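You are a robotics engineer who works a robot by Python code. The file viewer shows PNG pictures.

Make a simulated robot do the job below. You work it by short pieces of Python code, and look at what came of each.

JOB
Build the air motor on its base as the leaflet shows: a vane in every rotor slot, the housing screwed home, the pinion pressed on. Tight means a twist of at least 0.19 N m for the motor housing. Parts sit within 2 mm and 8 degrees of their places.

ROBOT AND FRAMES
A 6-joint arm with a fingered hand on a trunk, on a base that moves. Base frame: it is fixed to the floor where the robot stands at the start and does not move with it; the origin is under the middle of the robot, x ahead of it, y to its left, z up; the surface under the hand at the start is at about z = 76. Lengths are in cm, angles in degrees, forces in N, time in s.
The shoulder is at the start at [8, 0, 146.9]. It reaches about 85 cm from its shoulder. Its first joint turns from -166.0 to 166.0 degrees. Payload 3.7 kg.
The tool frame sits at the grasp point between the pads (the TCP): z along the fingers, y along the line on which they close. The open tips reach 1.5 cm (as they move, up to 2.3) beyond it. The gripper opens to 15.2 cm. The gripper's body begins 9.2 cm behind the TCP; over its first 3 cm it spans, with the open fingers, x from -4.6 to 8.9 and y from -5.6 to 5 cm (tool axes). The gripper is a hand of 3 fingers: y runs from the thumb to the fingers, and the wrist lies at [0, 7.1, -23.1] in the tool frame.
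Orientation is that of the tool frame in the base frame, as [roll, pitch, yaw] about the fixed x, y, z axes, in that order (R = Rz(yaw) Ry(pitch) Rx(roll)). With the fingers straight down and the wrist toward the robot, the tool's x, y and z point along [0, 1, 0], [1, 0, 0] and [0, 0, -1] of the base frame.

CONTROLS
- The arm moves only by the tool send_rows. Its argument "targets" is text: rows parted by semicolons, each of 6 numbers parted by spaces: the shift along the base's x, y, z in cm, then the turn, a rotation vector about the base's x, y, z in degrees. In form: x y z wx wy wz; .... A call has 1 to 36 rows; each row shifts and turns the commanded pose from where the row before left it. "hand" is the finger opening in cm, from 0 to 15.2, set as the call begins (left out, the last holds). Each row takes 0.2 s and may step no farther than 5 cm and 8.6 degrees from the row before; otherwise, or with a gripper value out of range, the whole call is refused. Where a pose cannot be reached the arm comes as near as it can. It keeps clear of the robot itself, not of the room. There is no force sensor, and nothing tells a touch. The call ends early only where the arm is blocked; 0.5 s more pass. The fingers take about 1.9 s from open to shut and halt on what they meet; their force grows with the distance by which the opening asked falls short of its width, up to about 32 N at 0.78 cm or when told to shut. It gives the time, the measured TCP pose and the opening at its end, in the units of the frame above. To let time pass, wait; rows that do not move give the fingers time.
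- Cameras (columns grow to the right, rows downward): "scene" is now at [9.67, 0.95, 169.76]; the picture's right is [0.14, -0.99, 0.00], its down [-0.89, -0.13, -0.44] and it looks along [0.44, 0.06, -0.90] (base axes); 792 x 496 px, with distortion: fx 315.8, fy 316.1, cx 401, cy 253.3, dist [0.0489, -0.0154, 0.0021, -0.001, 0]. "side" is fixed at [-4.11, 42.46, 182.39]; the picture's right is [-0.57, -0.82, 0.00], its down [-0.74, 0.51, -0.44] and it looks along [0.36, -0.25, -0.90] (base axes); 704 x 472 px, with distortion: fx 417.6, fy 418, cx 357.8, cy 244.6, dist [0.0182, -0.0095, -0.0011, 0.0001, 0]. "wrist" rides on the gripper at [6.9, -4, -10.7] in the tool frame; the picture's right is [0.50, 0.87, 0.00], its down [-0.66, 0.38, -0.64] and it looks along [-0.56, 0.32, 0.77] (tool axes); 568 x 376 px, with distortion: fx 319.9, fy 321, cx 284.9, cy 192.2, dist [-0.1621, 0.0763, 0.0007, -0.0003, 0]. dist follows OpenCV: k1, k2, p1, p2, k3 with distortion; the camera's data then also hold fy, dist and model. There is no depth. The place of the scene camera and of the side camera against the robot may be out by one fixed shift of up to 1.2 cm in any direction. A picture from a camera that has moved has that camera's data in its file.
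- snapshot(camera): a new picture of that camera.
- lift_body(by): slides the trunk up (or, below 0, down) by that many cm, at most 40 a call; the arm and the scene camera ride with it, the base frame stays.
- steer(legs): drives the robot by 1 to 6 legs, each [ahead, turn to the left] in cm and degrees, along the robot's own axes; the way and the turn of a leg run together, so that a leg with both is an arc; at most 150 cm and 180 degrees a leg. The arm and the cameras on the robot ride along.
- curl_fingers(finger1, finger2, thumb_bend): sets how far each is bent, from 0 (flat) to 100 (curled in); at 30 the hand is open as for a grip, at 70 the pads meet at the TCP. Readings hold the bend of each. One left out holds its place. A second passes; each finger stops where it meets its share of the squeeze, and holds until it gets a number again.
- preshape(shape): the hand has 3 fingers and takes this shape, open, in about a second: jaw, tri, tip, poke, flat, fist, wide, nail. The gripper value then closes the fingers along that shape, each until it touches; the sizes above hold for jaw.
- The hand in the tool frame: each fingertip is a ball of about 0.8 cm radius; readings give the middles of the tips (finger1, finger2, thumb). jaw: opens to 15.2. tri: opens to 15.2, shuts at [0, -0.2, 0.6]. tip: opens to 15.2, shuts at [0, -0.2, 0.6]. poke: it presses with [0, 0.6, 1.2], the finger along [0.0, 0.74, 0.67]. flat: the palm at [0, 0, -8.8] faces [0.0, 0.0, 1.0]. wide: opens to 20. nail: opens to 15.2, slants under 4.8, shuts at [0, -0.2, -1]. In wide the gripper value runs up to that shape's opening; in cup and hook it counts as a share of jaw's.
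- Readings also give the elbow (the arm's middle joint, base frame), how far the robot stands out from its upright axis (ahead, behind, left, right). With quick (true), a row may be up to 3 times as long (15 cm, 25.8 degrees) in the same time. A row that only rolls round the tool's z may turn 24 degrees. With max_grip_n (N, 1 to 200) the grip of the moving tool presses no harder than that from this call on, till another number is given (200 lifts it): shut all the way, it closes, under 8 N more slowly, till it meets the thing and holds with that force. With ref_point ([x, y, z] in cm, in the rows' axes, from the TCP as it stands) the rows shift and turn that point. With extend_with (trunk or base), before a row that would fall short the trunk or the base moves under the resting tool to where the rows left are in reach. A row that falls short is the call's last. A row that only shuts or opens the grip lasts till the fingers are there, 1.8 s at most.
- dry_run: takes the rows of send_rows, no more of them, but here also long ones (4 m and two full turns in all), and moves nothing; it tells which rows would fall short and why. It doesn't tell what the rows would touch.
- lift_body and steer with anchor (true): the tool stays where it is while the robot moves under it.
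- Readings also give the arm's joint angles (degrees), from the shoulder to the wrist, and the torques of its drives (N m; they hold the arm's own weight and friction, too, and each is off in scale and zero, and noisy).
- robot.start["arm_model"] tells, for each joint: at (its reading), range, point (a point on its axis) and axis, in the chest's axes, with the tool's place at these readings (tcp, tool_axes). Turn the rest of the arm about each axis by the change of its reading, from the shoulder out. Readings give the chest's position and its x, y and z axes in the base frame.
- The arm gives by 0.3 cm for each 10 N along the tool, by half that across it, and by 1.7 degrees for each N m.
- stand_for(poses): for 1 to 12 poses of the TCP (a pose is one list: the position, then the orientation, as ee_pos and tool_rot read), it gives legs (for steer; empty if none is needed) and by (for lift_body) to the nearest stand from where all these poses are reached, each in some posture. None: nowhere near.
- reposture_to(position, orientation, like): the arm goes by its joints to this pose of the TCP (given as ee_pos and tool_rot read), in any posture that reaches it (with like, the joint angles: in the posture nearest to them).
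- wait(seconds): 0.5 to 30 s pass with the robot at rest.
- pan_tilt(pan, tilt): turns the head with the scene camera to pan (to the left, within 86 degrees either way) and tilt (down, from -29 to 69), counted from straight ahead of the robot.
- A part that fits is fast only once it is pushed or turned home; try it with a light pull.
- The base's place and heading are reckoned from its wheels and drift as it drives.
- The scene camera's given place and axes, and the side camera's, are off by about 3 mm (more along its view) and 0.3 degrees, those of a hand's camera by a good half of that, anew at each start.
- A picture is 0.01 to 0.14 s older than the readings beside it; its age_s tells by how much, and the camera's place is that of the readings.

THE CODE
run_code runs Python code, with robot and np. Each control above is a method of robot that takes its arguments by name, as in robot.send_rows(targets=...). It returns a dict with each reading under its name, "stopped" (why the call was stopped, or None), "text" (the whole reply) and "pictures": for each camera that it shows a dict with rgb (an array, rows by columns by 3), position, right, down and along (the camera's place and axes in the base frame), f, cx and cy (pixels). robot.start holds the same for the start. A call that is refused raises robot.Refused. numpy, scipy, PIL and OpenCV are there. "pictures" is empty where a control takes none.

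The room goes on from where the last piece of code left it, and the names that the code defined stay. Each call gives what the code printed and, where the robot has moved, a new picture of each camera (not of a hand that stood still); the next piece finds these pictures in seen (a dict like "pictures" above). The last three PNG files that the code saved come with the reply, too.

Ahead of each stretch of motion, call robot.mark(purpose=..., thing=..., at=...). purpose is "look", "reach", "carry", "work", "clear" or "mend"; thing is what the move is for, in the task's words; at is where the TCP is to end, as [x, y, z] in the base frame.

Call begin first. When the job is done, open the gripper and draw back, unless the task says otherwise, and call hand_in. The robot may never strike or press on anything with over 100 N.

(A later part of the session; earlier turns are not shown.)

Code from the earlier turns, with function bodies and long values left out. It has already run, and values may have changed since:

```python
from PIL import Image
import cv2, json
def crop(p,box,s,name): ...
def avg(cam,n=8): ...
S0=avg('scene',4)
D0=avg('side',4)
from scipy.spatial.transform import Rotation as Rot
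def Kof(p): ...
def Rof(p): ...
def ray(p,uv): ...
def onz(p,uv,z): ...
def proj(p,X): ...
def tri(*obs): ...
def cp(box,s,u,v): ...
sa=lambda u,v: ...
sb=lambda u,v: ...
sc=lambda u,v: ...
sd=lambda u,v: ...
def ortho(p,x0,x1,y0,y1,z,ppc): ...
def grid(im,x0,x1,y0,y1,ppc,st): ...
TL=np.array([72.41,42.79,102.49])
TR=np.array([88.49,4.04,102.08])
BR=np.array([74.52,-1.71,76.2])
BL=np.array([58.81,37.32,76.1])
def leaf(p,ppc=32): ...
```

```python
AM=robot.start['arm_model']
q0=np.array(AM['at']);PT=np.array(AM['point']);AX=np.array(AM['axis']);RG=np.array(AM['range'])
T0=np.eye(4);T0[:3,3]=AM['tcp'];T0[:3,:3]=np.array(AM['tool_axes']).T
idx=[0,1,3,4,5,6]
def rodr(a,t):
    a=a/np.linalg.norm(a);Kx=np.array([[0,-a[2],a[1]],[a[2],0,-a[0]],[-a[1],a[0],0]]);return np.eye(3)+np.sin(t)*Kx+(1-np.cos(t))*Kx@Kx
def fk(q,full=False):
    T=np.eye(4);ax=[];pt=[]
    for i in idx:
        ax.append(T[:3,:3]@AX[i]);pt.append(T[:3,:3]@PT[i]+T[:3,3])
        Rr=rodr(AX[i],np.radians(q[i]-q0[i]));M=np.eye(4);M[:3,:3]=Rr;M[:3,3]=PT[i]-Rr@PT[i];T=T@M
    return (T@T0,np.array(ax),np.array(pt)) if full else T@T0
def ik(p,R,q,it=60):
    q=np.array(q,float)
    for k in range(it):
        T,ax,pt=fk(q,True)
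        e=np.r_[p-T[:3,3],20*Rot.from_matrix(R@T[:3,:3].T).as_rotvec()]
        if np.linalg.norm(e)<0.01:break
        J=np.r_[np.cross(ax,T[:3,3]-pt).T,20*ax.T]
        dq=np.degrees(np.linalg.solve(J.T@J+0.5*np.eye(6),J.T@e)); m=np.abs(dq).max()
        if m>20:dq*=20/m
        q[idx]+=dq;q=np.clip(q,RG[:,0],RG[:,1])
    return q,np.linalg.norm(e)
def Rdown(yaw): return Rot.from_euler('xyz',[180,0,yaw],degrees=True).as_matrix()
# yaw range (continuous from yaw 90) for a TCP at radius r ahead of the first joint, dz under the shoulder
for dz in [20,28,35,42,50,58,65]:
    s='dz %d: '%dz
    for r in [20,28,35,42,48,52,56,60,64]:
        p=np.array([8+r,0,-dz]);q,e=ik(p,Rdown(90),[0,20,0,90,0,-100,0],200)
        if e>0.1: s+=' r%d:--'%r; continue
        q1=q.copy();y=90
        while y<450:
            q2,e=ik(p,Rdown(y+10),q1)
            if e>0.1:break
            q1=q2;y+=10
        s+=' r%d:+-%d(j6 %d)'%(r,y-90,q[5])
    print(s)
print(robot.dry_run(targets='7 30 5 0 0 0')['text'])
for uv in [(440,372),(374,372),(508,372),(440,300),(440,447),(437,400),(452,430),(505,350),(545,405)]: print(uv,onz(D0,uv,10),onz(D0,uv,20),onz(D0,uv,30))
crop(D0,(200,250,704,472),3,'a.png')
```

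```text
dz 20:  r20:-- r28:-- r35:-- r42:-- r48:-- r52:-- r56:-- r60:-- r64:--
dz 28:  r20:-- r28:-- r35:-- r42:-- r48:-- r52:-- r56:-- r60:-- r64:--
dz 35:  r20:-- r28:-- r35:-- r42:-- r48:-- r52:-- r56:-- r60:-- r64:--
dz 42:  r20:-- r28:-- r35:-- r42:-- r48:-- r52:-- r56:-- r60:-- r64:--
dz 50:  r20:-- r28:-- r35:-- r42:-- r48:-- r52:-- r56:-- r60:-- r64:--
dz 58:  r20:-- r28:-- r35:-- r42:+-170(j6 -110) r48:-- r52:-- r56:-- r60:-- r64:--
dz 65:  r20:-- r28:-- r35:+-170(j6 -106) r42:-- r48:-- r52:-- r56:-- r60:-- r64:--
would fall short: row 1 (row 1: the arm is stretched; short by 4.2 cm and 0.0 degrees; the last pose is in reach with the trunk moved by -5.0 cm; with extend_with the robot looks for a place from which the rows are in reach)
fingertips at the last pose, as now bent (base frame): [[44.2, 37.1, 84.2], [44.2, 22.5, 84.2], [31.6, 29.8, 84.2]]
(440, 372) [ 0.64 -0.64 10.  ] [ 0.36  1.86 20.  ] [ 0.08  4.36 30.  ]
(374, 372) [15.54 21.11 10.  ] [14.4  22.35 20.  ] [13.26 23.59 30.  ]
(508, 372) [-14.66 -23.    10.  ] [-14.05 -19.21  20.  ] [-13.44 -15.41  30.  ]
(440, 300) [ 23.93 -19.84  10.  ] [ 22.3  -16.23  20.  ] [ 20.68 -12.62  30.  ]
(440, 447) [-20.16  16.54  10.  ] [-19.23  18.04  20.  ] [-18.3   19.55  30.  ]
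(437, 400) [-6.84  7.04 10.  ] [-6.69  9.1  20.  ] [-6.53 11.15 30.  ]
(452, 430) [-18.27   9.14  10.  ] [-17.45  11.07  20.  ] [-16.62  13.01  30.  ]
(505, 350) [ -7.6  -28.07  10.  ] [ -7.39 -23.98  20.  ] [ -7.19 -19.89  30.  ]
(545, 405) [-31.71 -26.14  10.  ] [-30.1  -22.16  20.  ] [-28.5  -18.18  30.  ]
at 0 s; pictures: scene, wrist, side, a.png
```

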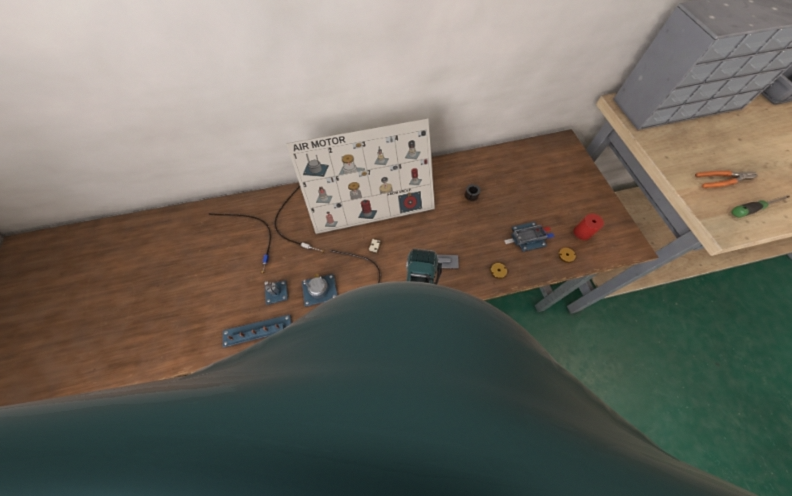

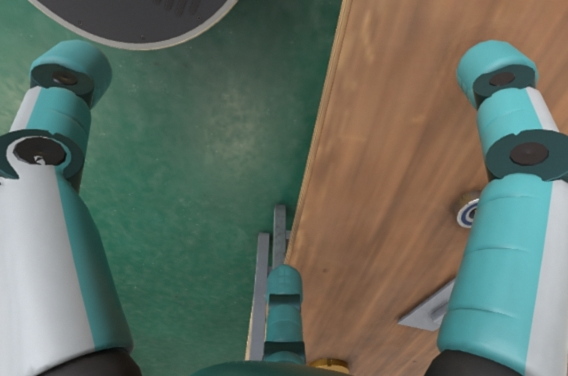

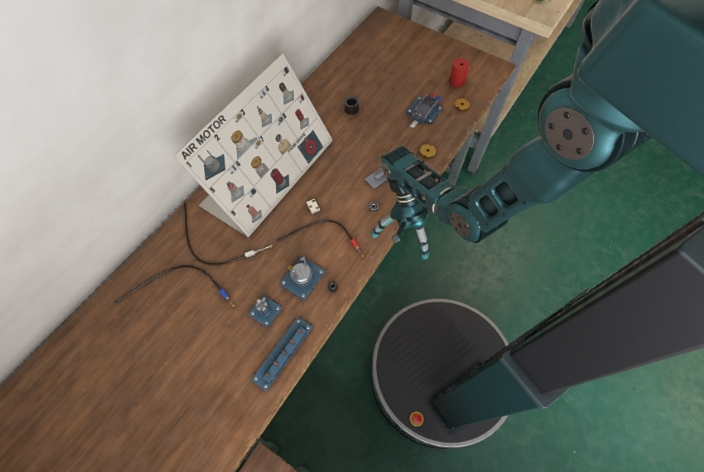

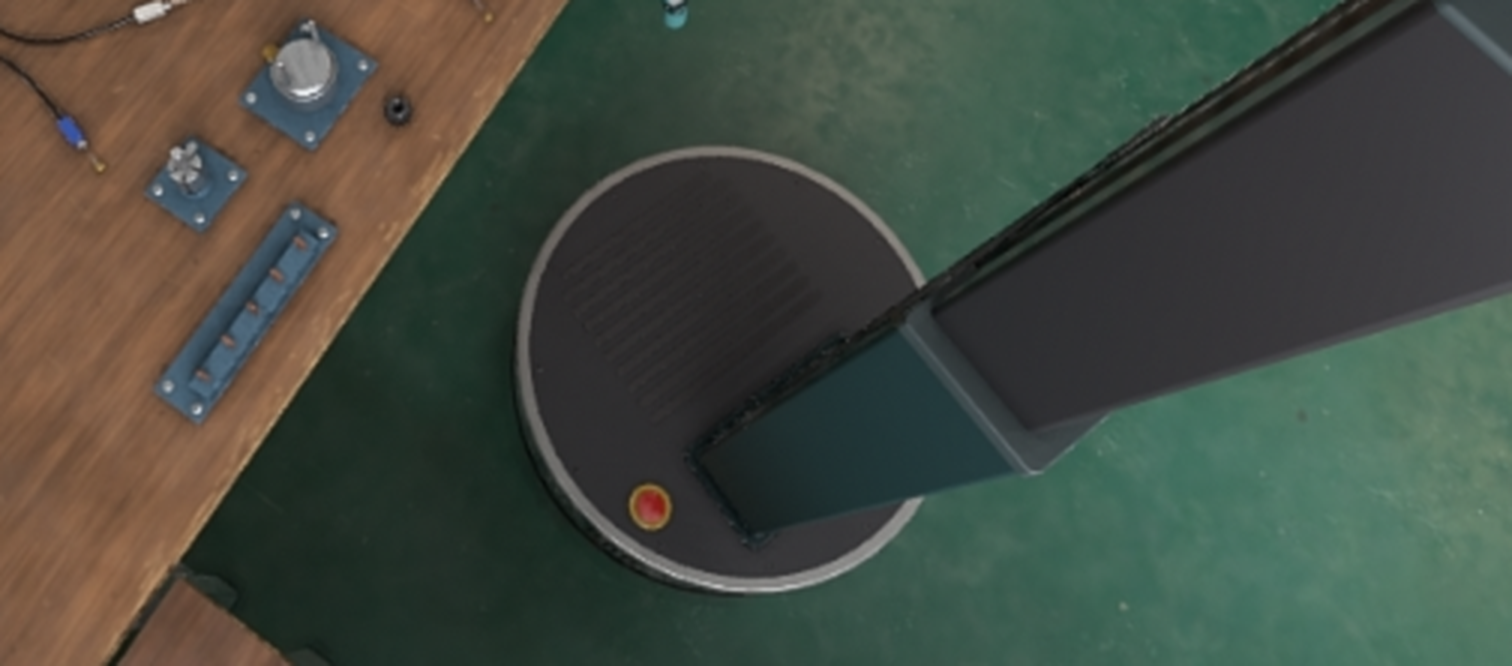

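```python
import time
t=time.time()
def solve_any(p,R,seeds=None):
    b=np.degrees(np.arctan2(p[1],p[0]-8))
    best=None
    for j5 in (0,60,-60,140,-140):
        for j6 in (-70,30):
            q=np.array([-b,20,0,70,j5,j6,0.])
            T=fk(q); 
            # best j7
            a=Rot.from_matrix(T[:3,:3].T@R).as_rotvec()@(T0[:3,:3].T@AX[6]); q[6]=np.clip(np.degrees(a),-170,170)
            q,e=ik(p,R,q,40)
            if e<0.05: return q
    return None
ys=list(range(90,271,30))
for dz in [25,32,40,48,55,62,68]:
    s='dz %d: '%dz
    for r in [20,28,35,42,48,54,60,65]:
        p=np.array([8+r,0,-dz])
        s+=' r%d:'%r+''.join('x' if solve_any(p,Rdown(y)) is not None else '.' for y in ys)
    print(s)
print(time.time()-t)
```

```text
dz 25:  r20:....... r28:....... r35:....... r42:....... r48:.....x. r54:....xx. r60:...xxx. r65:.....x.
dz 32:  r20:....... r28:....... r35:....... r42:.....x. r48:....xx. r54:...xxx. r60:....xx. r65:.....x.
dz 40:  r20:....... r28:.....x. r35:....xx. r42:....xx. r48:...xxx. r54:..xxxx. r60:....xx. r65:.......
dz 48:  r20:....xx. r28:....xx. r35:....xx. r42:...xxx. r48:...xxx. r54:...xxx. r60:.....x. r65:.......
dz 55:  r20:...xxx. r28:...xxx. r35:...xxx. r42:..xxxx. r48:...xxx. r54:....xx. r60:....... r65:.......
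dz 62:  r20:..xxxx. r28:..xxxx. r35:.xxxxx. r42:..xxxx. r48:....xx. r54:....... r60:....... r65:.......
dz 68:  r20:xxxxxx. r28:xxxxxx. r35:..xxxx. r42:....xx. r48:....... r54:....... r60:....... r65:.......
27.63282799720764
at 0 s; pictures: none, as the robot has not moved
```

```python
def oz(p,c,h,ppc=50): return ortho(p,c[0]-h,c[0]+h,c[1]-h,c[1]+h,c[2],ppc)
items=[(53.79,-24.27,76.6),(62.57,-46.07,76.6),(82.16,-14.24,79.3),(36.67,43.81,82)]
rows=[np.hstack([cv2.resize(oz(p,c,3.5),(350,350)) for c in items]) for p in (D0,S0)]
im=np.vstack(rows); Image.fromarray(np.clip(im*1.4,0,255).astype(np.uint8)).save('a.png')
th=np.radians(22); U=np.array([np.cos(th),np.sin(th),0]);V=np.array([-np.sin(th),np.cos(th),0]);Z=np.array([0,0,1.])
for uv in [(260,440),(300,470),(243,468)]:
    for z in (0,45,60): X=onz(D0,uv,z); print(uv,z,X,X@U,X@V)
for uv,z in [((540,308),0),((575,309),0),((657,259),76),((572,130),76),((0,404),76),((0,236),76),((715,253),76),((598,100),76)]:
    X=onz(S0,uv,z); print(uv,z,X,X@U,X@V)
crop(S0,(490,200,740,340),5,'b.png')
```

```text
(260, 440) 0 [21.05 72.02  0.  ] 46.490710970498114 58.88874331908323
(260, 440) 45 [14.84 64.72 45.  ] 38.0044791072668 54.4524268050983
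(260, 440) 60 [12.77 62.29 60.  ] 35.17573515285636 52.97365463376998
(300, 470) 0 [ 3.17 64.36  0.  ] 27.047583583572433 58.489532391722044
(300, 470) 45 [ 1.37 58.96 45.  ] 23.358438909395645 54.15171081567917
(300, 470) 60 [ 0.77 57.16 60.  ] 22.128724018003386 52.70577029033155
(243, 468) 0 [16.17 82.03  0.  ] 45.719082888761896 70.00452430549949
(243, 468) 45 [11.16 72.27 45.  ] 37.423230233152324 62.825677255910996
(243, 468) 60 [ 9.5  69.02 60.  ] 34.6579460146158 60.432728239381504
(540, 308) 0 [ 69.87 -67.3    0.  ] 39.575056944321254 -88.57595011890528
(575, 309) 0 [ 72.12 -85.85   0.  ] 34.708295938542015 -106.61821517103701
(657, 259) 76 [ 64.87 -74.14  76.  ] 32.375872664014764 -93.03975516453865
(572, 130) 76 [119.44 -52.75  76.  ] 90.98431326574911 -93.64997082139611
(0, 404) 76 [ -2.25 104.16  76.  ] 36.9340730800068 97.41271556343298
(0, 236) 76 [ 43.25 137.84  76.  ] 91.73710843095972 111.60151388229264
(715, 253) 76 [ 69.73 -92.5   76.  ] 29.996996277420457 -111.88618665334101
(598, 100) 76 [138.43 -64.85  76.  ] 104.05810585710387 -111.98652174543403
at 0 s; pictures: a.png, b.png
```

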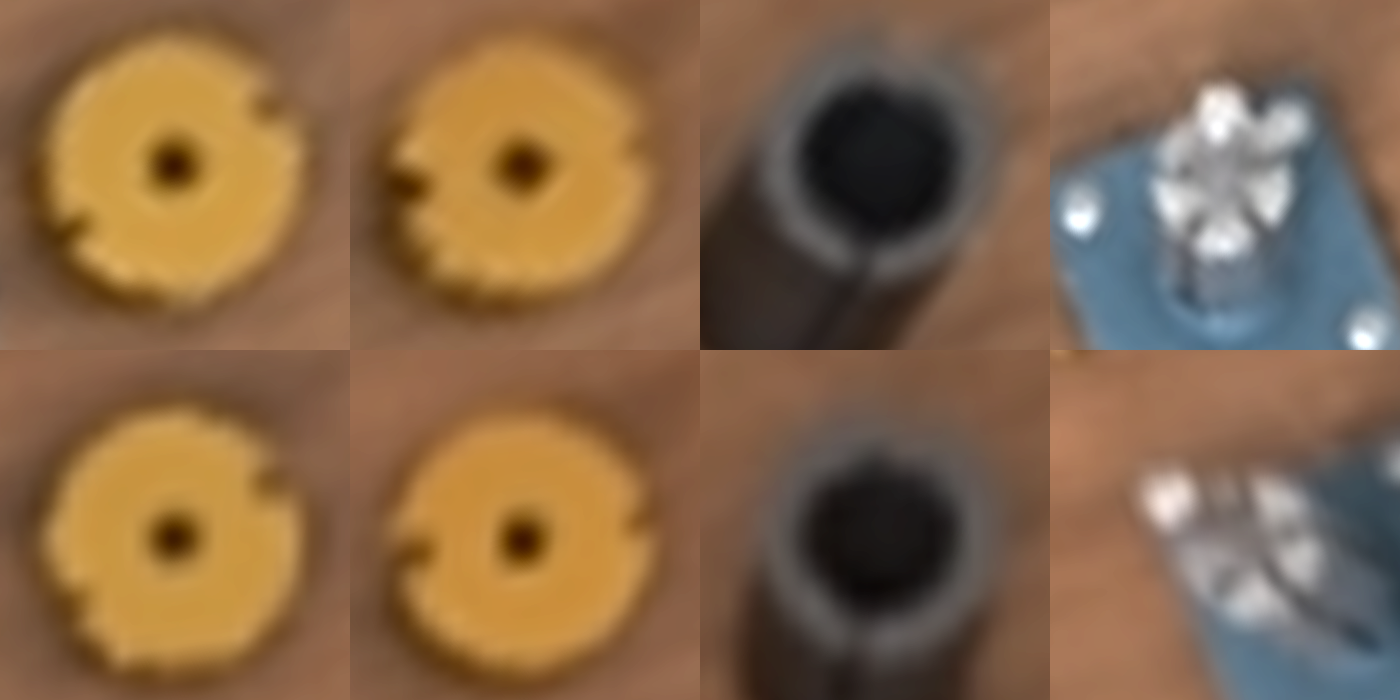

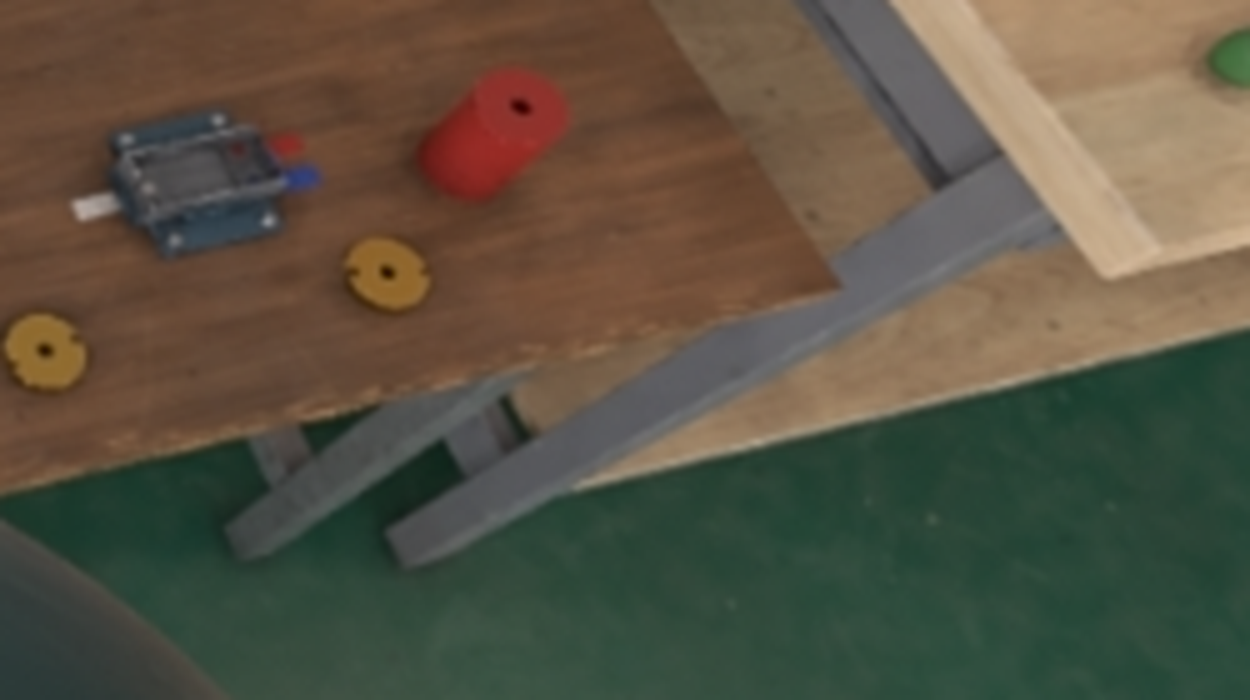

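```python
W0c=PT[5];SH=np.array([8,0,0.]);EL=PT[3]
L1=np.hypot(EL[0]-8,EL[2]);L2=np.hypot(W0c[0]-EL[0],W0c[2]-EL[2])
a1_0=np.arctan2(EL[2],EL[0]-8);a2_0=np.arctan2(W0c[2]-EL[2],W0c[0]-EL[0]);af_0=np.arctan2(AX[4][2],AX[4][0])
Wt=T0[:3,:3].T@(W0c-T0[:3,3]);A7t=T0[:3,:3].T@AX[6]
print(L1,L2,Wt,A7t)
def aik(p,R):
    """p,R in chest frame -> (j1,j2,j4,j5,j6,j7), margin ; wrist bent negative"""
    W=p+R@Wt-SH;b=np.arctan2(W[1],W[0]);r=np.hypot(W[0],W[1]);d=np.hypot(r,W[2])
    if d>L1+L2-1e-3 or d<L1-L2+1: return None,-99
    g=np.arccos((L1**2+d*d-L2**2)/(2*L1*d));a1=np.arctan2(W[2],r)-g
    e=np.pi-np.arccos((L1**2+L2**2-d*d)/(2*L1*L2));a2=a1+e
    j2=q0[1]+np.degrees(a1-a1_0);j4=q0[3]+np.degrees(e-(a2_0-a1_0));af=af_0+a2-a2_0
    f=np.array([np.cos(af)*np.cos(b),np.cos(af)*np.sin(b),np.sin(af)]);s=np.array([np.sin(b),-np.cos(b),0]);n=np.cross(s,f)
    a=R@A7t;j6=-np.degrees(np.arccos(np.clip(a@f,-1,1)))
    h=np.cross(a,f);h/=np.linalg.norm(h)+1e-9
    j5=np.degrees(np.arctan2(np.cross(s,h)@f,s@h))
    x=-R[:,0];j7=np.degrees(np.arctan2(np.cross(h,x)@a,h@x))
    q=np.array([-np.degrees(b),j2,0,j4,j5,j6,j7])
    m=np.minimum(q-RG[:,0],RG[:,1]-q)[idx].min(); m=min(m,-j6-3,(L1+L2-d)*8)
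    return q,m
print(aik(T0[:3,3],T0[:3,:3]))
q,m=aik(np.array([35,10,-55.]),Rdown(230));print(q,m,fk(q)[:3,3],Rot.from_matrix(fk(q)[:3,:3]).as_euler('xyz',True))
for dz in [30,36,42,46,50,54,57,60,63,66,69]:
    s='dz %d: '%dz
    for r in [14,20,25,30,35,40,45,50,55,58,61,64]:
        ok=[y for y in range(0,181,3) if aik(np.array([8+r,0,-dz]),Rdown(90+y))[1]>2]
        s+=' r%d:%s'%(r,('%3d-%3d'%(ok[0],ok[-1]) if ok else '  ---  '))
    print(s)
```

```text
34.30494133503219 26.40318352017423 [  0.     7.07 -23.06] [ 0.   -0.64  0.77]
(array([   0.3 ,    7.4 ,    0.  ,   66.43,   -0.24, -113.8 ,   -0.36]), np.float64(1.1968761761620073))
[ -33.96   -6.32    0.    109.06  -38.16  -89.77 -110.38] 25.23086500089009 [ 34.99   9.99 -55.  ] [ 179.99    0.   -130.  ]
dz 30:  r14:  ---   r20:  ---   r25:  ---   r30:  ---   r35:  ---   r40:  ---   r45:138-165 r50:117-165 r55: 96-168 r58: 78-168 r61:102-168 r64:129-168
dz 36:  r14:  ---   r20:  ---   r25:  ---   r30:153-165 r35:138-165 r40:126-165 r45:114-165 r50: 99-168 r55: 78-168 r58: 87-168 r61:111-168 r64:138-171
dz 42:  r14:  ---   r20:  ---   r25:123-168 r30:120-168 r35:114-168 r40:105-168 r45: 96-168 r50: 84-168 r55: 75-168 r58: 99-171 r61:126-171 r64:162-171
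dz 46:  r14:117-120 r20:114-171 r25:111-171 r30:108-168 r35:102-168 r40: 96-168 r45: 87-168 r50: 66-171 r55: 87-171 r58:111-171 r61:141-171 r64:  ---  
dz 50:  r14:108-174 r20:102-171 r25: 99-171 r30: 96-171 r35: 90-171 r40: 84-171 r45: 72-171 r50: 60-171 r55:102-171 r58:129-171 r61:168-174 r64:  ---  
dz 54:  r14: 96-174 r20: 93-174 r25: 90-171 r30: 84-171 r35: 81-171 r40: 72-171 r45: 12-171 r50: 78-171 r55:120-171 r58:153-174 r61:  ---   r64:  ---  
dz 57:  r14: 87-174 r20: 84-174 r25: 81-171 r30: 75-171 r35: 69-171 r40: 57-171 r45: 48-171 r50: 96-171 r55:138-174 r58:  ---   r61:  ---   r64:  ---  
dz 60:  r14: 75-174 r20: 72-174 r25: 69-174 r30: 66-171 r35: 54-171 r40:  0-171 r45: 72-171 r50:114-174 r55:  ---   r58:  ---   r61:  ---   r64:  ---  
dz 63:  r14: 63-177 r20: 60-174 r25: 57-174 r30: 48-174 r35: 18-174 r40: 45-174 r45: 93-174 r50:135-174 r55:  ---   r58:  ---   r61:  ---   r64:  ---  
dz 66:  r14: 42-177 r20: 42-174 r25: 36-174 r30:  0-174 r35:  0-174 r40: 75-174 r45:117-174 r50:  ---   r55:  ---   r58:  ---   r61:  ---   r64:  ---  
dz 69:  r14:  0-177 r20:  0-174 r25:  0-174 r30:  0-174 r35: 57-174 r40:102-174 r45:147-174 r50:  ---   r55:  ---   r58:  ---   r61:  ---   r64:  ---
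at 0 s; pictures: none, as the robot has not moved
```

```python
LOG=[]; VIEWS={}
class St: pass
st=St(); st.r=robot.start; st.p=np.array(robot.start['ee_pos'],float); st.R=Rot.from_euler('xyz',robot.start['tool_rot'],degrees=True).as_matrix(); st.yaw=90.1
def Rm(r): return Rot.from_euler('xyz',r['tool_rot'],degrees=True).as_matrix()
def show(r):
    print('t',r['clock'],'stop',r['stopped'],'ee',r['ee_pos'],r['tool_rot'],'w',r['gripper_width'],'| cmd',st.p,round(st.yaw,1))
    print('  q',r['joint angles'],'tq',r['joint torques'],'tips',r['fingertips'],'bend',r['bend'],'chest',r['chest position'],r['robot x, y, heading'])
def tochest(p,R,r=None):
    r=r or st.r; C=np.array(r['chest axes']).T; c=np.array(r['chest position'])
    return C.T@(p-c),C.T@R
def plan(wps,v=4.0,w=7.5,blend=2.0,acc=1.6,R_end=None):
    """wps: list of (x,y,z,yaw); returns sampled (x,y,z,yaw) rows with rounded corners and eased ends"""
    pts=np.array([[*st.p,st.yaw]]+[list(a) for a in wps],float); sc=np.array([1,1,1,v/w])
    Q=pts*sc; dense=[Q[0]]
    nrm=lambda d:max(np.linalg.norm(d[:3]),abs(d[3]))
    for i in range(1,len(Q)-1):
        a,b=Q[i]-Q[i-1],Q[i+1]-Q[i]; ra=min(blend,nrm(a)*.5);rb=min(blend,nrm(b)*.5)
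        A=Q[i]-a/nrm(a)*ra;B=Q[i]+b/nrm(b)*rb
        for t in np.linspace(0,1,12): dense.append((1-t)**2*A+2*t*(1-t)*Q[i]+t*t*B)
    dense.append(Q[-1]);dense=np.array(dense)
    s=np.r_[0,np.cumsum([nrm(d) for d in np.diff(dense,axis=0)])];L=s[-1]
    if L<1e-6: return pts[-1:]
    n=1
    while True:
        k=np.arange(n);pr=np.minimum(np.minimum((k+.7)*acc,(n-k-.5)*acc),v)
        if pr.sum()>=L:break
        n+=1
    ss=np.cumsum(pr)*L/pr.sum()
    return np.stack([np.interp(ss,s,dense[:,j]) for j in range(4)],1)/sc
def check(P,verbose=True):
    ms=[aik(*tochest(a[:3],Rdown(a[3]))) for a in P];m=[x[1] for x in ms]
    if verbose: print('rows',len(P),'min margin %.1f at %d'%(min(m),int(np.argmin(m))),'end q',ms[-1][0])
    return min(m)
def rows_of(P,Rs=None):
    rows=[];p=st.p.copy();R=st.R.copy()
    for i,a in enumerate(P):
        R2=Rdown(a[3]) if Rs is None else Rs[i]
        d=np.round(a[:3]-p,3);wv=np.round(np.degrees(Rot.from_matrix(R2@R.T).as_rotvec()),3)
        rows.append(np.r_[d,wv]);p=p+d;R=Rot.from_rotvec(np.radians(wv)).as_matrix()@R
    return rows,p,R
def txt(rows): return '; '.join(' '.join('%.3f'%x for x in r) for r in rows)
def run(P,name=None,Rs=None,force=False,**kw):
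    if Rs is None and check(P)<0.5 and not force: raise Exception('margin')
    for i in range(0,len(P),36):
        rows,p,R=rows_of(P[i:i+36],None if Rs is None else Rs[i:i+36])
        r=robot.send_rows(targets=txt(rows),**kw); st.p,st.R,st.yaw,st.r=p,R,P[i:i+36][-1][3],r
        if r['stopped']: print(r['text']); break
    show(r);LOG.append((name,st.p.copy(),st.yaw,{k:v for k,v in r.items() if k!='pictures'}))
    if name: grab(name)
    return r
def grab(name,n=6):
    ps=[robot.snapshot(camera='wrist')['pictures']['wrist'] for i in range(n)]
    p=dict(ps[-1]);p['rgb']=np.mean([q['rgb'].astype(float) for q in ps],0).round().astype(np.uint8);p['r']={k:v for k,v in st.r.items() if k!='pictures'};p['cmd']=(st.p.copy(),st.yaw)
    VIEWS[name]=p;return p
def go(wps,name=None,hand=None,grip=None,**kw):
    k={}
    if hand is not None:k['hand']=hand
    if grip is not None:k['max_grip_n']=grip
    return run(plan(wps,**kw),name,**k)
def resync(r):
    st.r=r;st.p=np.array(r['ee_pos'],float);y=r['tool_rot'][2];st.yaw=y+360*round((st.yaw-y)/360);st.R=Rdown(st.yaw);show(r)
def big(name,s=2.5,f='a.png'):
    p=VIEWS[name];crop(p,(0,0,568,376),s,f)
P=plan([(32.7,-9,81.3,118),(32.45,-16,87,133)],blend=5)
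check(P);print([round(aik(*tochest(a[:3],Rdown(a[3])))[1],1) for a in P]);print(robot.dry_run(targets=txt(rows_of(P)[0]))['text'])
```

```text
rows 9 min margin 0.8 at 1 end q [  20.74    3.24    0.     87.78  -37.15 -107.35  -69.95]
[np.float64(1.0), np.float64(0.8), np.float64(1.2), np.float64(2.6), np.float64(4.0), np.float64(5.2), np.float64(6.2), np.float64(7.2), np.float64(7.6)]
every row is in reach
fingertips at the last pose, as now bent (base frame): [[30.7, -7.8, 86.4], [40.6, -18.5, 86.4], [26.4, -21.7, 86.4]]
at 0 s; pictures: scene, wrist, side
```

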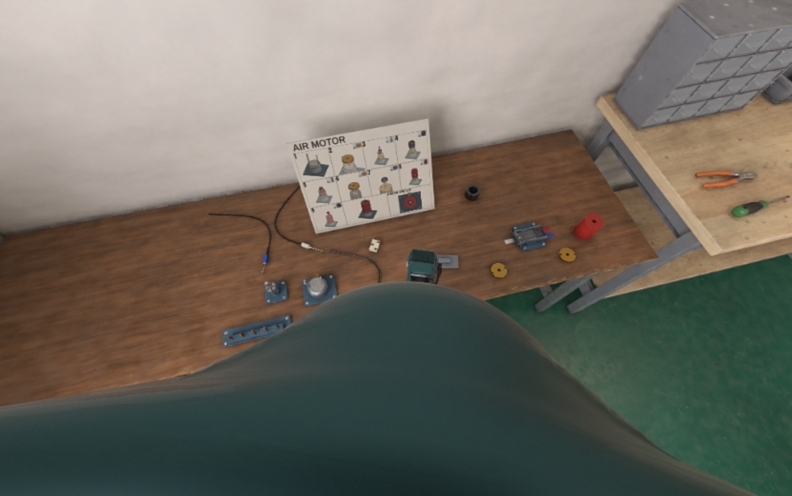

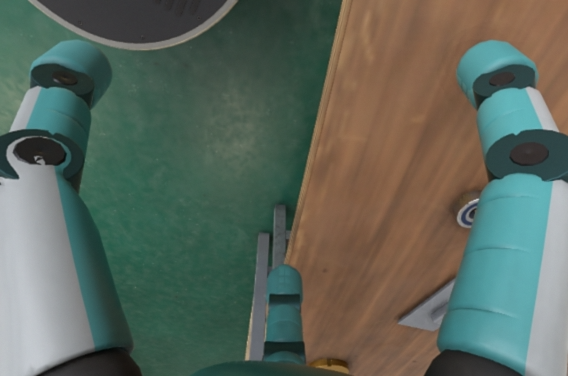

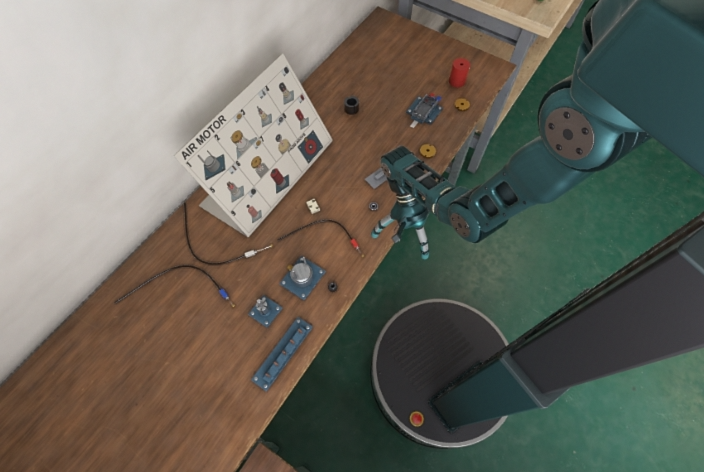

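```python
robot.mark(purpose='reach',thing='first end plate',at=[53.8,-24.3,78.3])
r=run(P,'w0',hand=7.5)
r=robot.steer(legs=[[25.1,-11]]);print(r['text']);resync(r);grab('pA0');big('pA0')
```

```text
rows 9 min margin 0.8 at 1 end q [  20.74    3.24    0.     87.78  -37.15 -107.35  -69.95]
t 2.4 stop None ee [32.52, -15.98, 87.08] [179.9, -0.2, 133.0] w 7.43 | cmd [ 32.45 -16.    87.  ] 133.0
  q [20.7, 3.3, 0.0, 87.9, -37.0, -107.6, -70.0] tq [-0.11, 5.03, -0.45, 2.62, -0.46, -0.12, -0.01] tips [[3.88, 2.31, 0.56], [-3.9, 2.35, 0.62], [-0.04, -4.58, 0.57]] bend [51.0, 51.0, 50.0] chest [0.03, 0.02, 146.96] [-0.26, -0.21, 0.1]
clock: 4.7
ee_pos: [53.83, -24.24, 87.08]
tool_rot: [179.9, -0.2, 121.9]
gripper_width: 7.43
shape: jaw
bend: [51.0, 50.0, 50.0]
fingertips: [[3.88, 2.31, 0.56], [-3.9, 2.35, 0.62], [-0.04, -4.58, 0.57]]
joint angles: [20.8, 3.1, 0.0, 88.1, -37.0, -107.5, -70.0]
joint torques: [-0.28, 5.66, -0.39, 2.4, -0.56, -0.32, -0.05]
elbow: [37.51, -6.88, 113.18]
trunk travel left (down, up): [-83.0, 1.0]
robot x, y, heading: [24.69, -2.34, -10.8]
stands out: [43.5, 26.8, 30.4, 30.4]
chest position: [25.24, -2.38, 146.94]
chest axes: [[0.9816, -0.1908, -0.0015], [0.1908, 0.9816, 0.0002], [0.0014, -0.0004, 1.0]]
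head pan, tilt: [8.1, 63.9]
t 4.7 stop None ee [53.83, -24.24, 87.08] [179.9, -0.2, 121.9] w 7.43 | cmd [ 53.83 -24.24  87.08] 121.9
  q [20.8, 3.1, 0.0, 88.1, -37.0, -107.5, -70.0] tq [-0.28, 5.66, -0.39, 2.4, -0.56, -0.32, -0.05] tips [[3.88, 2.31, 0.56], [-3.9, 2.35, 0.62], [-0.04, -4.58, 0.57]] bend [51.0, 50.0, 50.0] chest [25.24, -2.38, 146.94] [24.69, -2.34, -10.8]
at 5 s; pictures: scene, wrist, side, a.png
```

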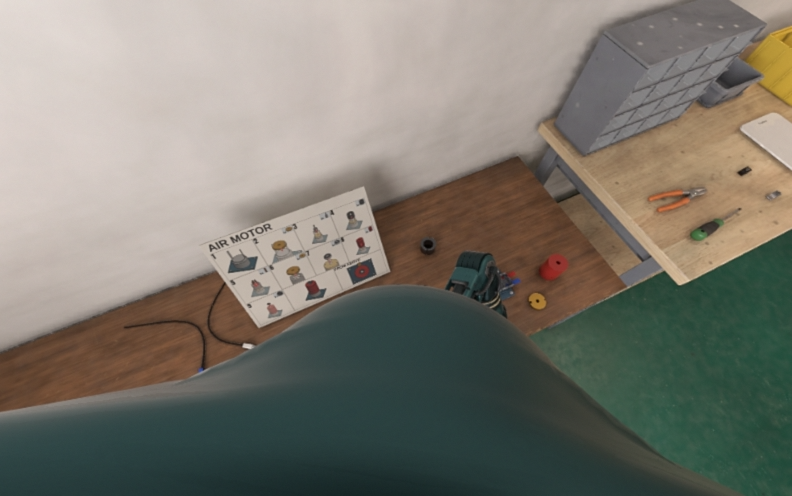

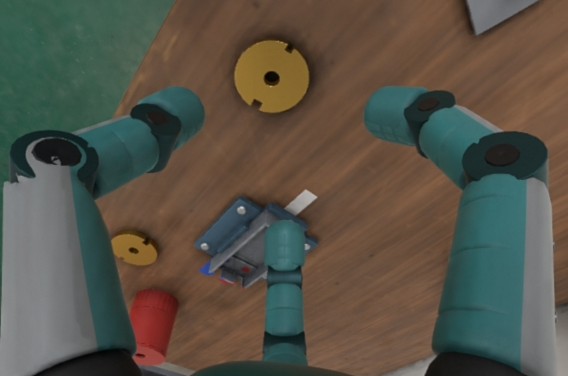

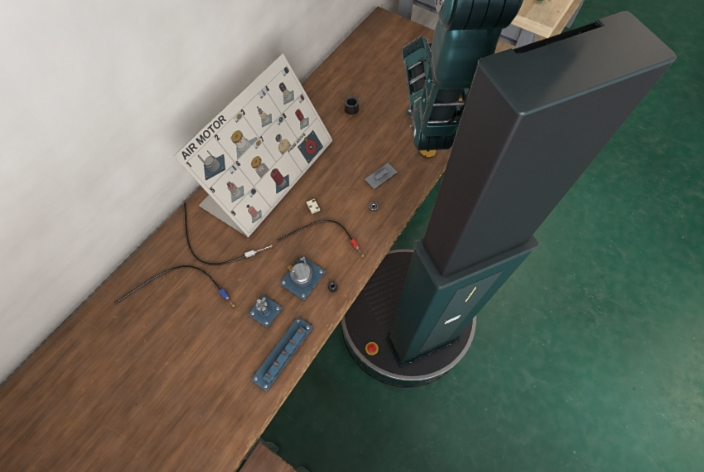

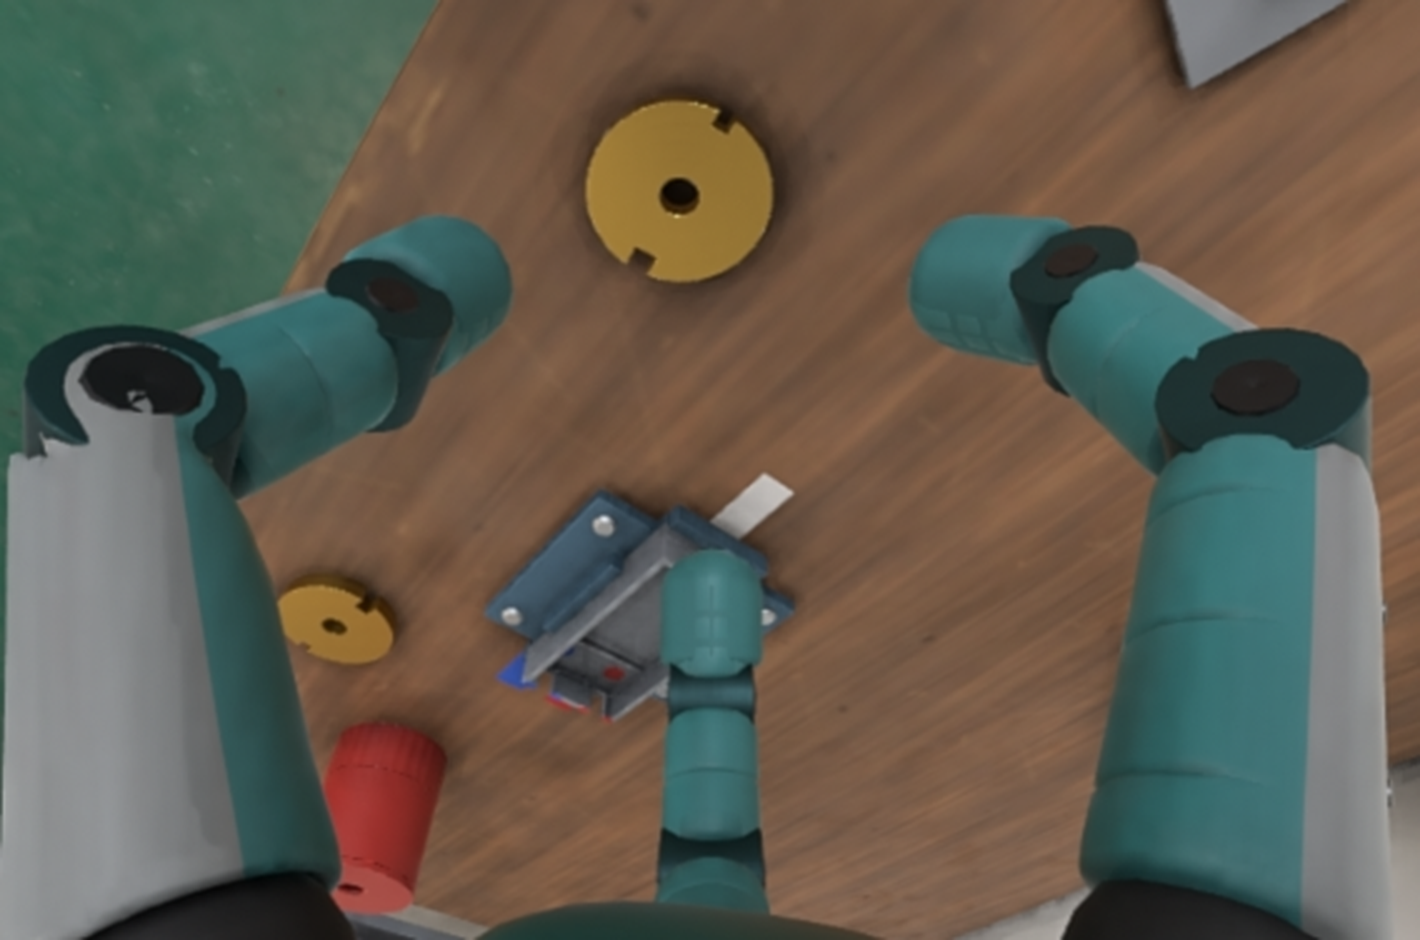

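```python
from scipy.optimize import least_squares
from scipy.ndimage import map_coordinates, gaussian_filter1d
def zoom(p,box,s,curves=(),pts=(),f=None,gain=1.0,gamma=1.0):
    x0,y0,x1,y1=box
    im=Image.fromarray(p['rgb']).crop(box).resize((int((x1-x0)*s),int((y1-y0)*s)),Image.BICUBIC)
    im=np.clip(255*(np.array(im)/255.*gain)**gamma,0,255).astype(np.uint8)
    T=lambda uv:((np.asarray(uv)-[x0,y0]+.5)*s-.5)
    cols=[(0,255,0),(255,0,255),(0,255,255),(255,255,0),(255,80,80),(80,120,255)]
    for i,c in enumerate(curves):
        cv2.polylines(im,[np.round(T(proj(p,c))*16).astype(np.int32)],False,cols[i%6],1,cv2.LINE_AA,4)
    for uv in pts: cv2.circle(im,tuple(np.round(T(uv)*16).astype(int).tolist()),24,(255,0,0),-1,cv2.LINE_AA,4)
    if f: Image.fromarray(im).save(f)
    return im
def circ(c,r,a0=0,a1=360,n=73):
    a=np.radians(np.linspace(a0,a1,n));return np.array(c,float)+r*np.stack([np.cos(a),np.sin(a),0*a],1)
def edges(p,C,rng=3,wt=None,sign=0,thr=4,sig=0.5):
    """for 3D curve points C find the subpixel edge along the image normal. returns uv, normal, strength"""
    uv=proj(p,C);t=np.gradient(uv,axis=0);t/=np.linalg.norm(t,axis=1)[:,None]+1e-12;n=np.stack([t[:,1],-t[:,0]],1)
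    s=np.arange(-rng-2,rng+2.01,.25);im=p['rgb'].astype(float)
    pr=0
    for o in (-.6,0,.6):
        G=uv[:,None]+s[None,:,None]*n[:,None]+o*t[:,None]
        pr=pr+np.stack([map_coordinates(im[...,k],[G[...,1],G[...,0]],order=1,mode='nearest') for k in range(3)],-1)/3
    d=gaussian_filter1d(pr,sig*4,axis=1,order=1)*4
    g=np.linalg.norm(d,axis=2) if wt is None else d@np.array(wt,float)
    if wt is not None: g=np.abs(g) if sign==0 else g*sign
    g=np.where(np.abs(s)<=rng+.01,g,-1e9);k=np.clip(g.argmax(1),1,len(s)-2);i=np.arange(len(k))
    a,b,c=g[i,k-1],g[i,k],g[i,k+1];ok=(a>-1e8)&(c>-1e8)&(b>thr)&(uv[:,0]>2)&(uv[:,0]<im.shape[1]-3)&(uv[:,1]>2)&(uv[:,1]<im.shape[0]-3)
    off=s[k]+np.where(ok,.25*.5*(a-c)/(a-2*b+c-1e-9),0)
    return uv+off[:,None]*n,n,np.where(ok,b,0)
def fit(model,x0,views,free=None,rngs=(4,2.5,1.5,1.5),prior=None,verbose=True):
    """model(x,view_index)-> list of (curve, kwargs for edges)"""
    x=np.array(x0,float);free=list(range(len(x))) if free is None else list(free)
    for rg in rngs:
        obs=[[edges(p,C,rg,**kw) for C,kw in model(x,i)] for i,p in enumerate(views)]
        def res(z):
            y=x.copy();y[free]=z;out=[]
            for i,p in enumerate(views):
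                for (C,kw),(e,n,g) in zip(model(y,i),obs[i]): out.append((((proj(p,C)-e)*n).sum(1))[g>0])
            if prior: out.append(np.atleast_1d(prior(y)))
            return np.concatenate(out)
        s=least_squares(res,x[free],loss='cauchy',f_scale=max(.25,rg/6));x[free]=s.x
    if verbose:
        cov=np.linalg.pinv(s.jac.T@s.jac)*(1.5*np.median(np.abs(s.fun)))**2
        print('n',len(s.fun),'med res %.3f'%np.median(np.abs(s.fun)),'x',np.round(x,3).tolist(),'sd',np.round(np.sqrt(np.diag(cov)),3).tolist())
    fit.obs=obs
    return x
p=VIEWS['pA0']
c=onz(p,(271.3,78),76.6);print(c)
zoom(p,(220,25,325,130),10,[],f='a.png')
q=avg('scene',3);crop(q,(195,180,400,335),6,'b.png')
```

```text
[ 53.04 -24.95  76.6 ]
scene diff 0.7991567217877702
at 5 s; pictures: a.png, b.png
```

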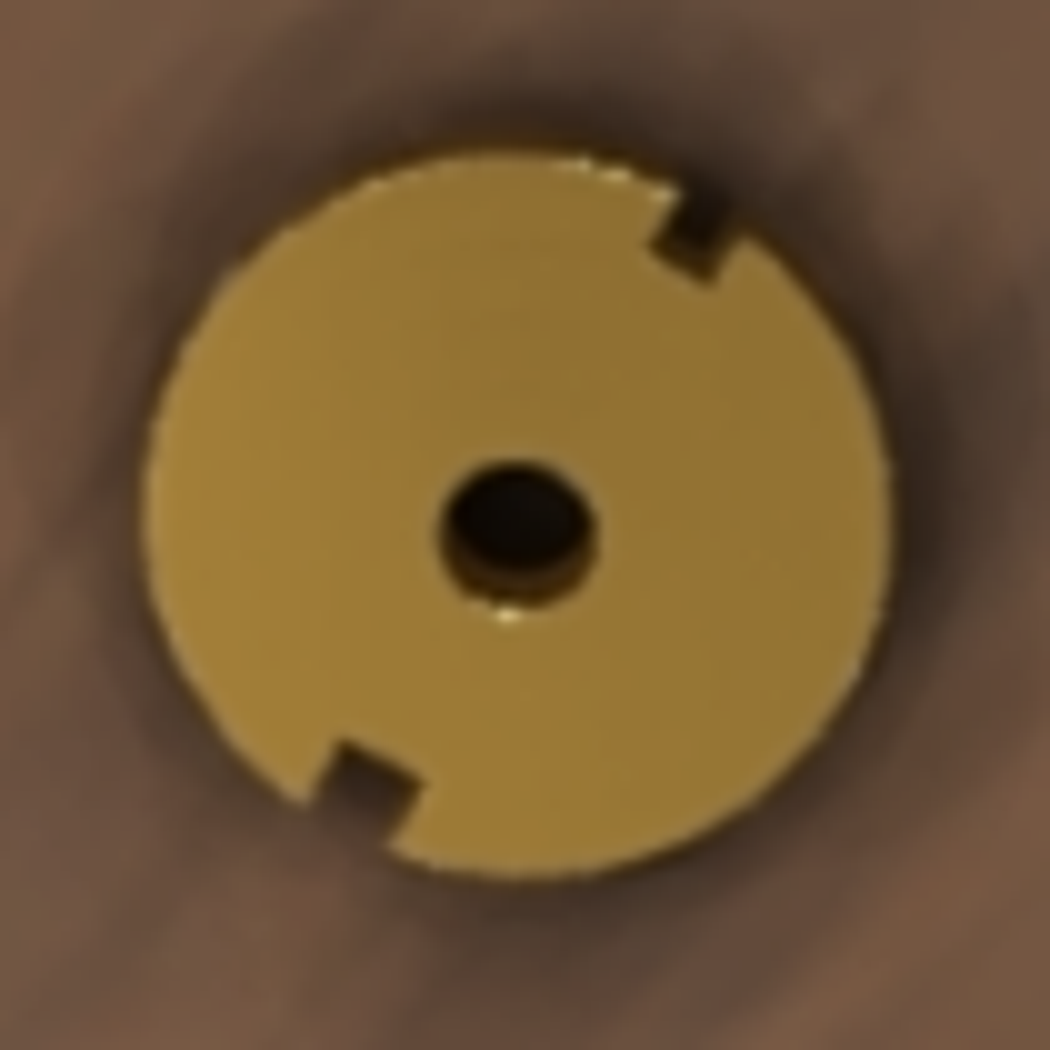

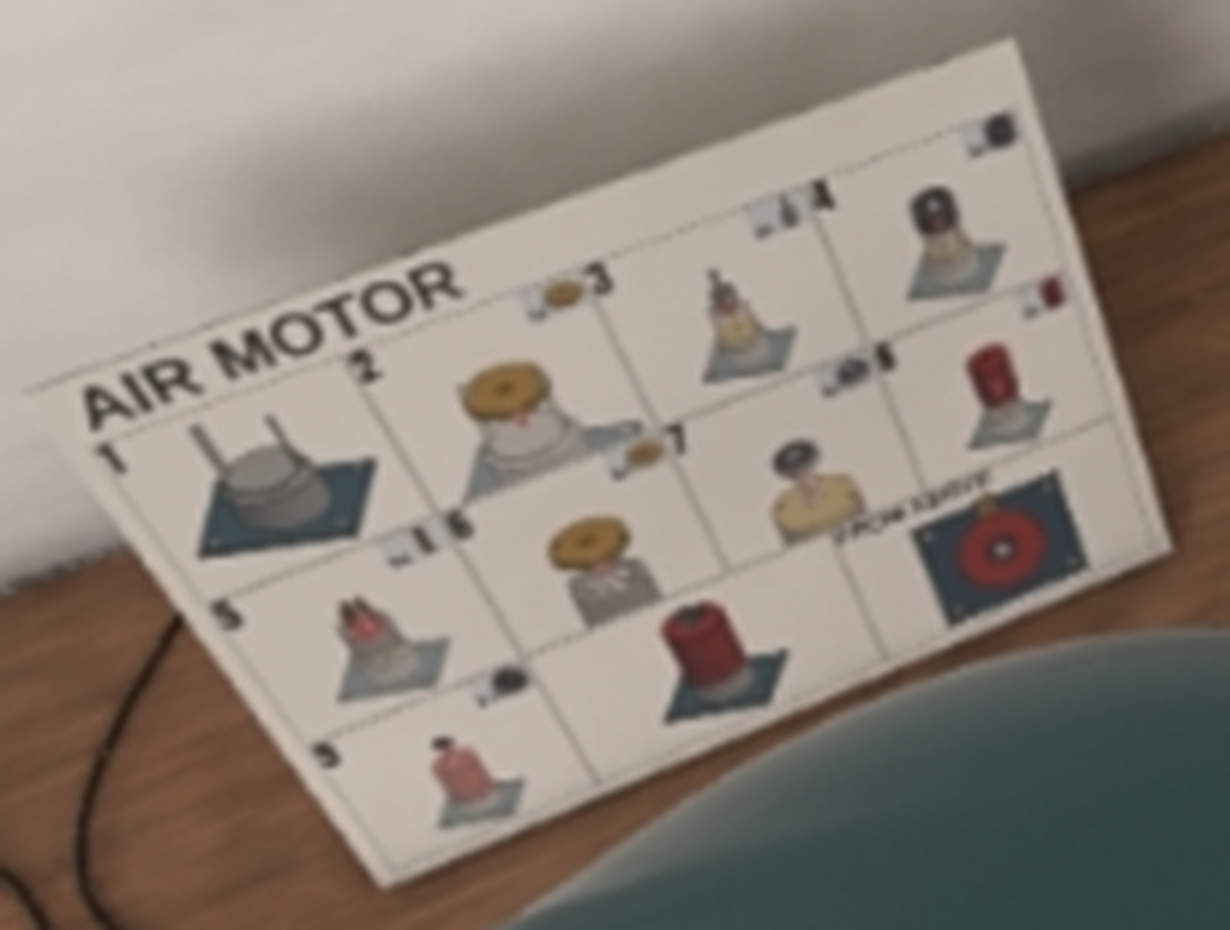

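```python
def seg(a,b,n=8): return np.linspace(np.array(a,float),np.array(b,float),n)
def e2(az): a=np.radians(az); return np.array([np.cos(a),np.sin(a),0]),np.array([-np.sin(a),np.cos(a),0])
GW=dict(wt=(.5,.7,-.5),thr=3)
def plate_curves(c,az,R,rh,w1,w2,d1,d2):
    u,v=e2(az);c=np.array(c,float);out=[circ(c,R,az+12,az+168,50),circ(c,R,az+192,az+348,50),circ(c,rh,0,360,30)]
    for s,w,d in((1,w1,d1),(-1,w2,d2)):
        for t in(1,-1): out.append(seg(c+s*u*(d+.08)+t*v*w/2,c+s*u*(R-.1)+t*v*w/2,6))
        out.append(seg(c+s*u*d+v*(w/2-.1),c+s*u*d-v*(w/2-.1),5))
    return out
def mplate(x,i): return [(C,GW) for C in plate_curves(x[:3],*x[3:10])]
xa=fit(mplate,[53.04,-24.95,76.6,-60,2.45,.5,.65,.5,1.95,2.0],[p],free=[0,1,3,4,5,6,7,8,9])
zoom(p,(220,25,325,130),10,[C for C,_ in mplate(xa,0)],f='a.png')
r=go([(xa[0],xa[1],80.5,xa[3]+180)],'pA1',hand=6.8,v=3)
big('pA1',f='b.png')
```

```text
n 164 med res 0.071 x [53.051, -24.962, 76.6, -59.078, 2.526, 0.519, 0.665, 0.464, 1.891, 2.093] sd [0.001, 0.001, 0.041, 0.001, 0.002, 0.005, 0.004, 0.004, 0.003]
rows 4 min margin 9.3 at 0 end q [ 22.78   5.61   0.    70.43 -35.64 -94.63 -61.65]
t 6.0 stop None ee [53.03, -24.89, 80.28] [179.8, -0.1, 121.1] w 6.75 | cmd [ 53.05 -24.96  80.5 ] 120.9
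  q [22.7, 5.9, 0.0, 69.6, -35.5, -94.2, -61.5] tq [-0.65, 6.18, -0.57, 2.3, -0.54, -0.22, -0.01] tips [[3.68, 2.1, 0.53], [-3.67, 2.14, 0.59], [-0.01, -4.25, 0.6]] bend [52.0, 52.0, 52.0] chest [24.99, -2.37, 146.89] [24.69, -2.34, -10.8]
at 6 s; pictures: scene, wrist, side, a.png, b.png
```

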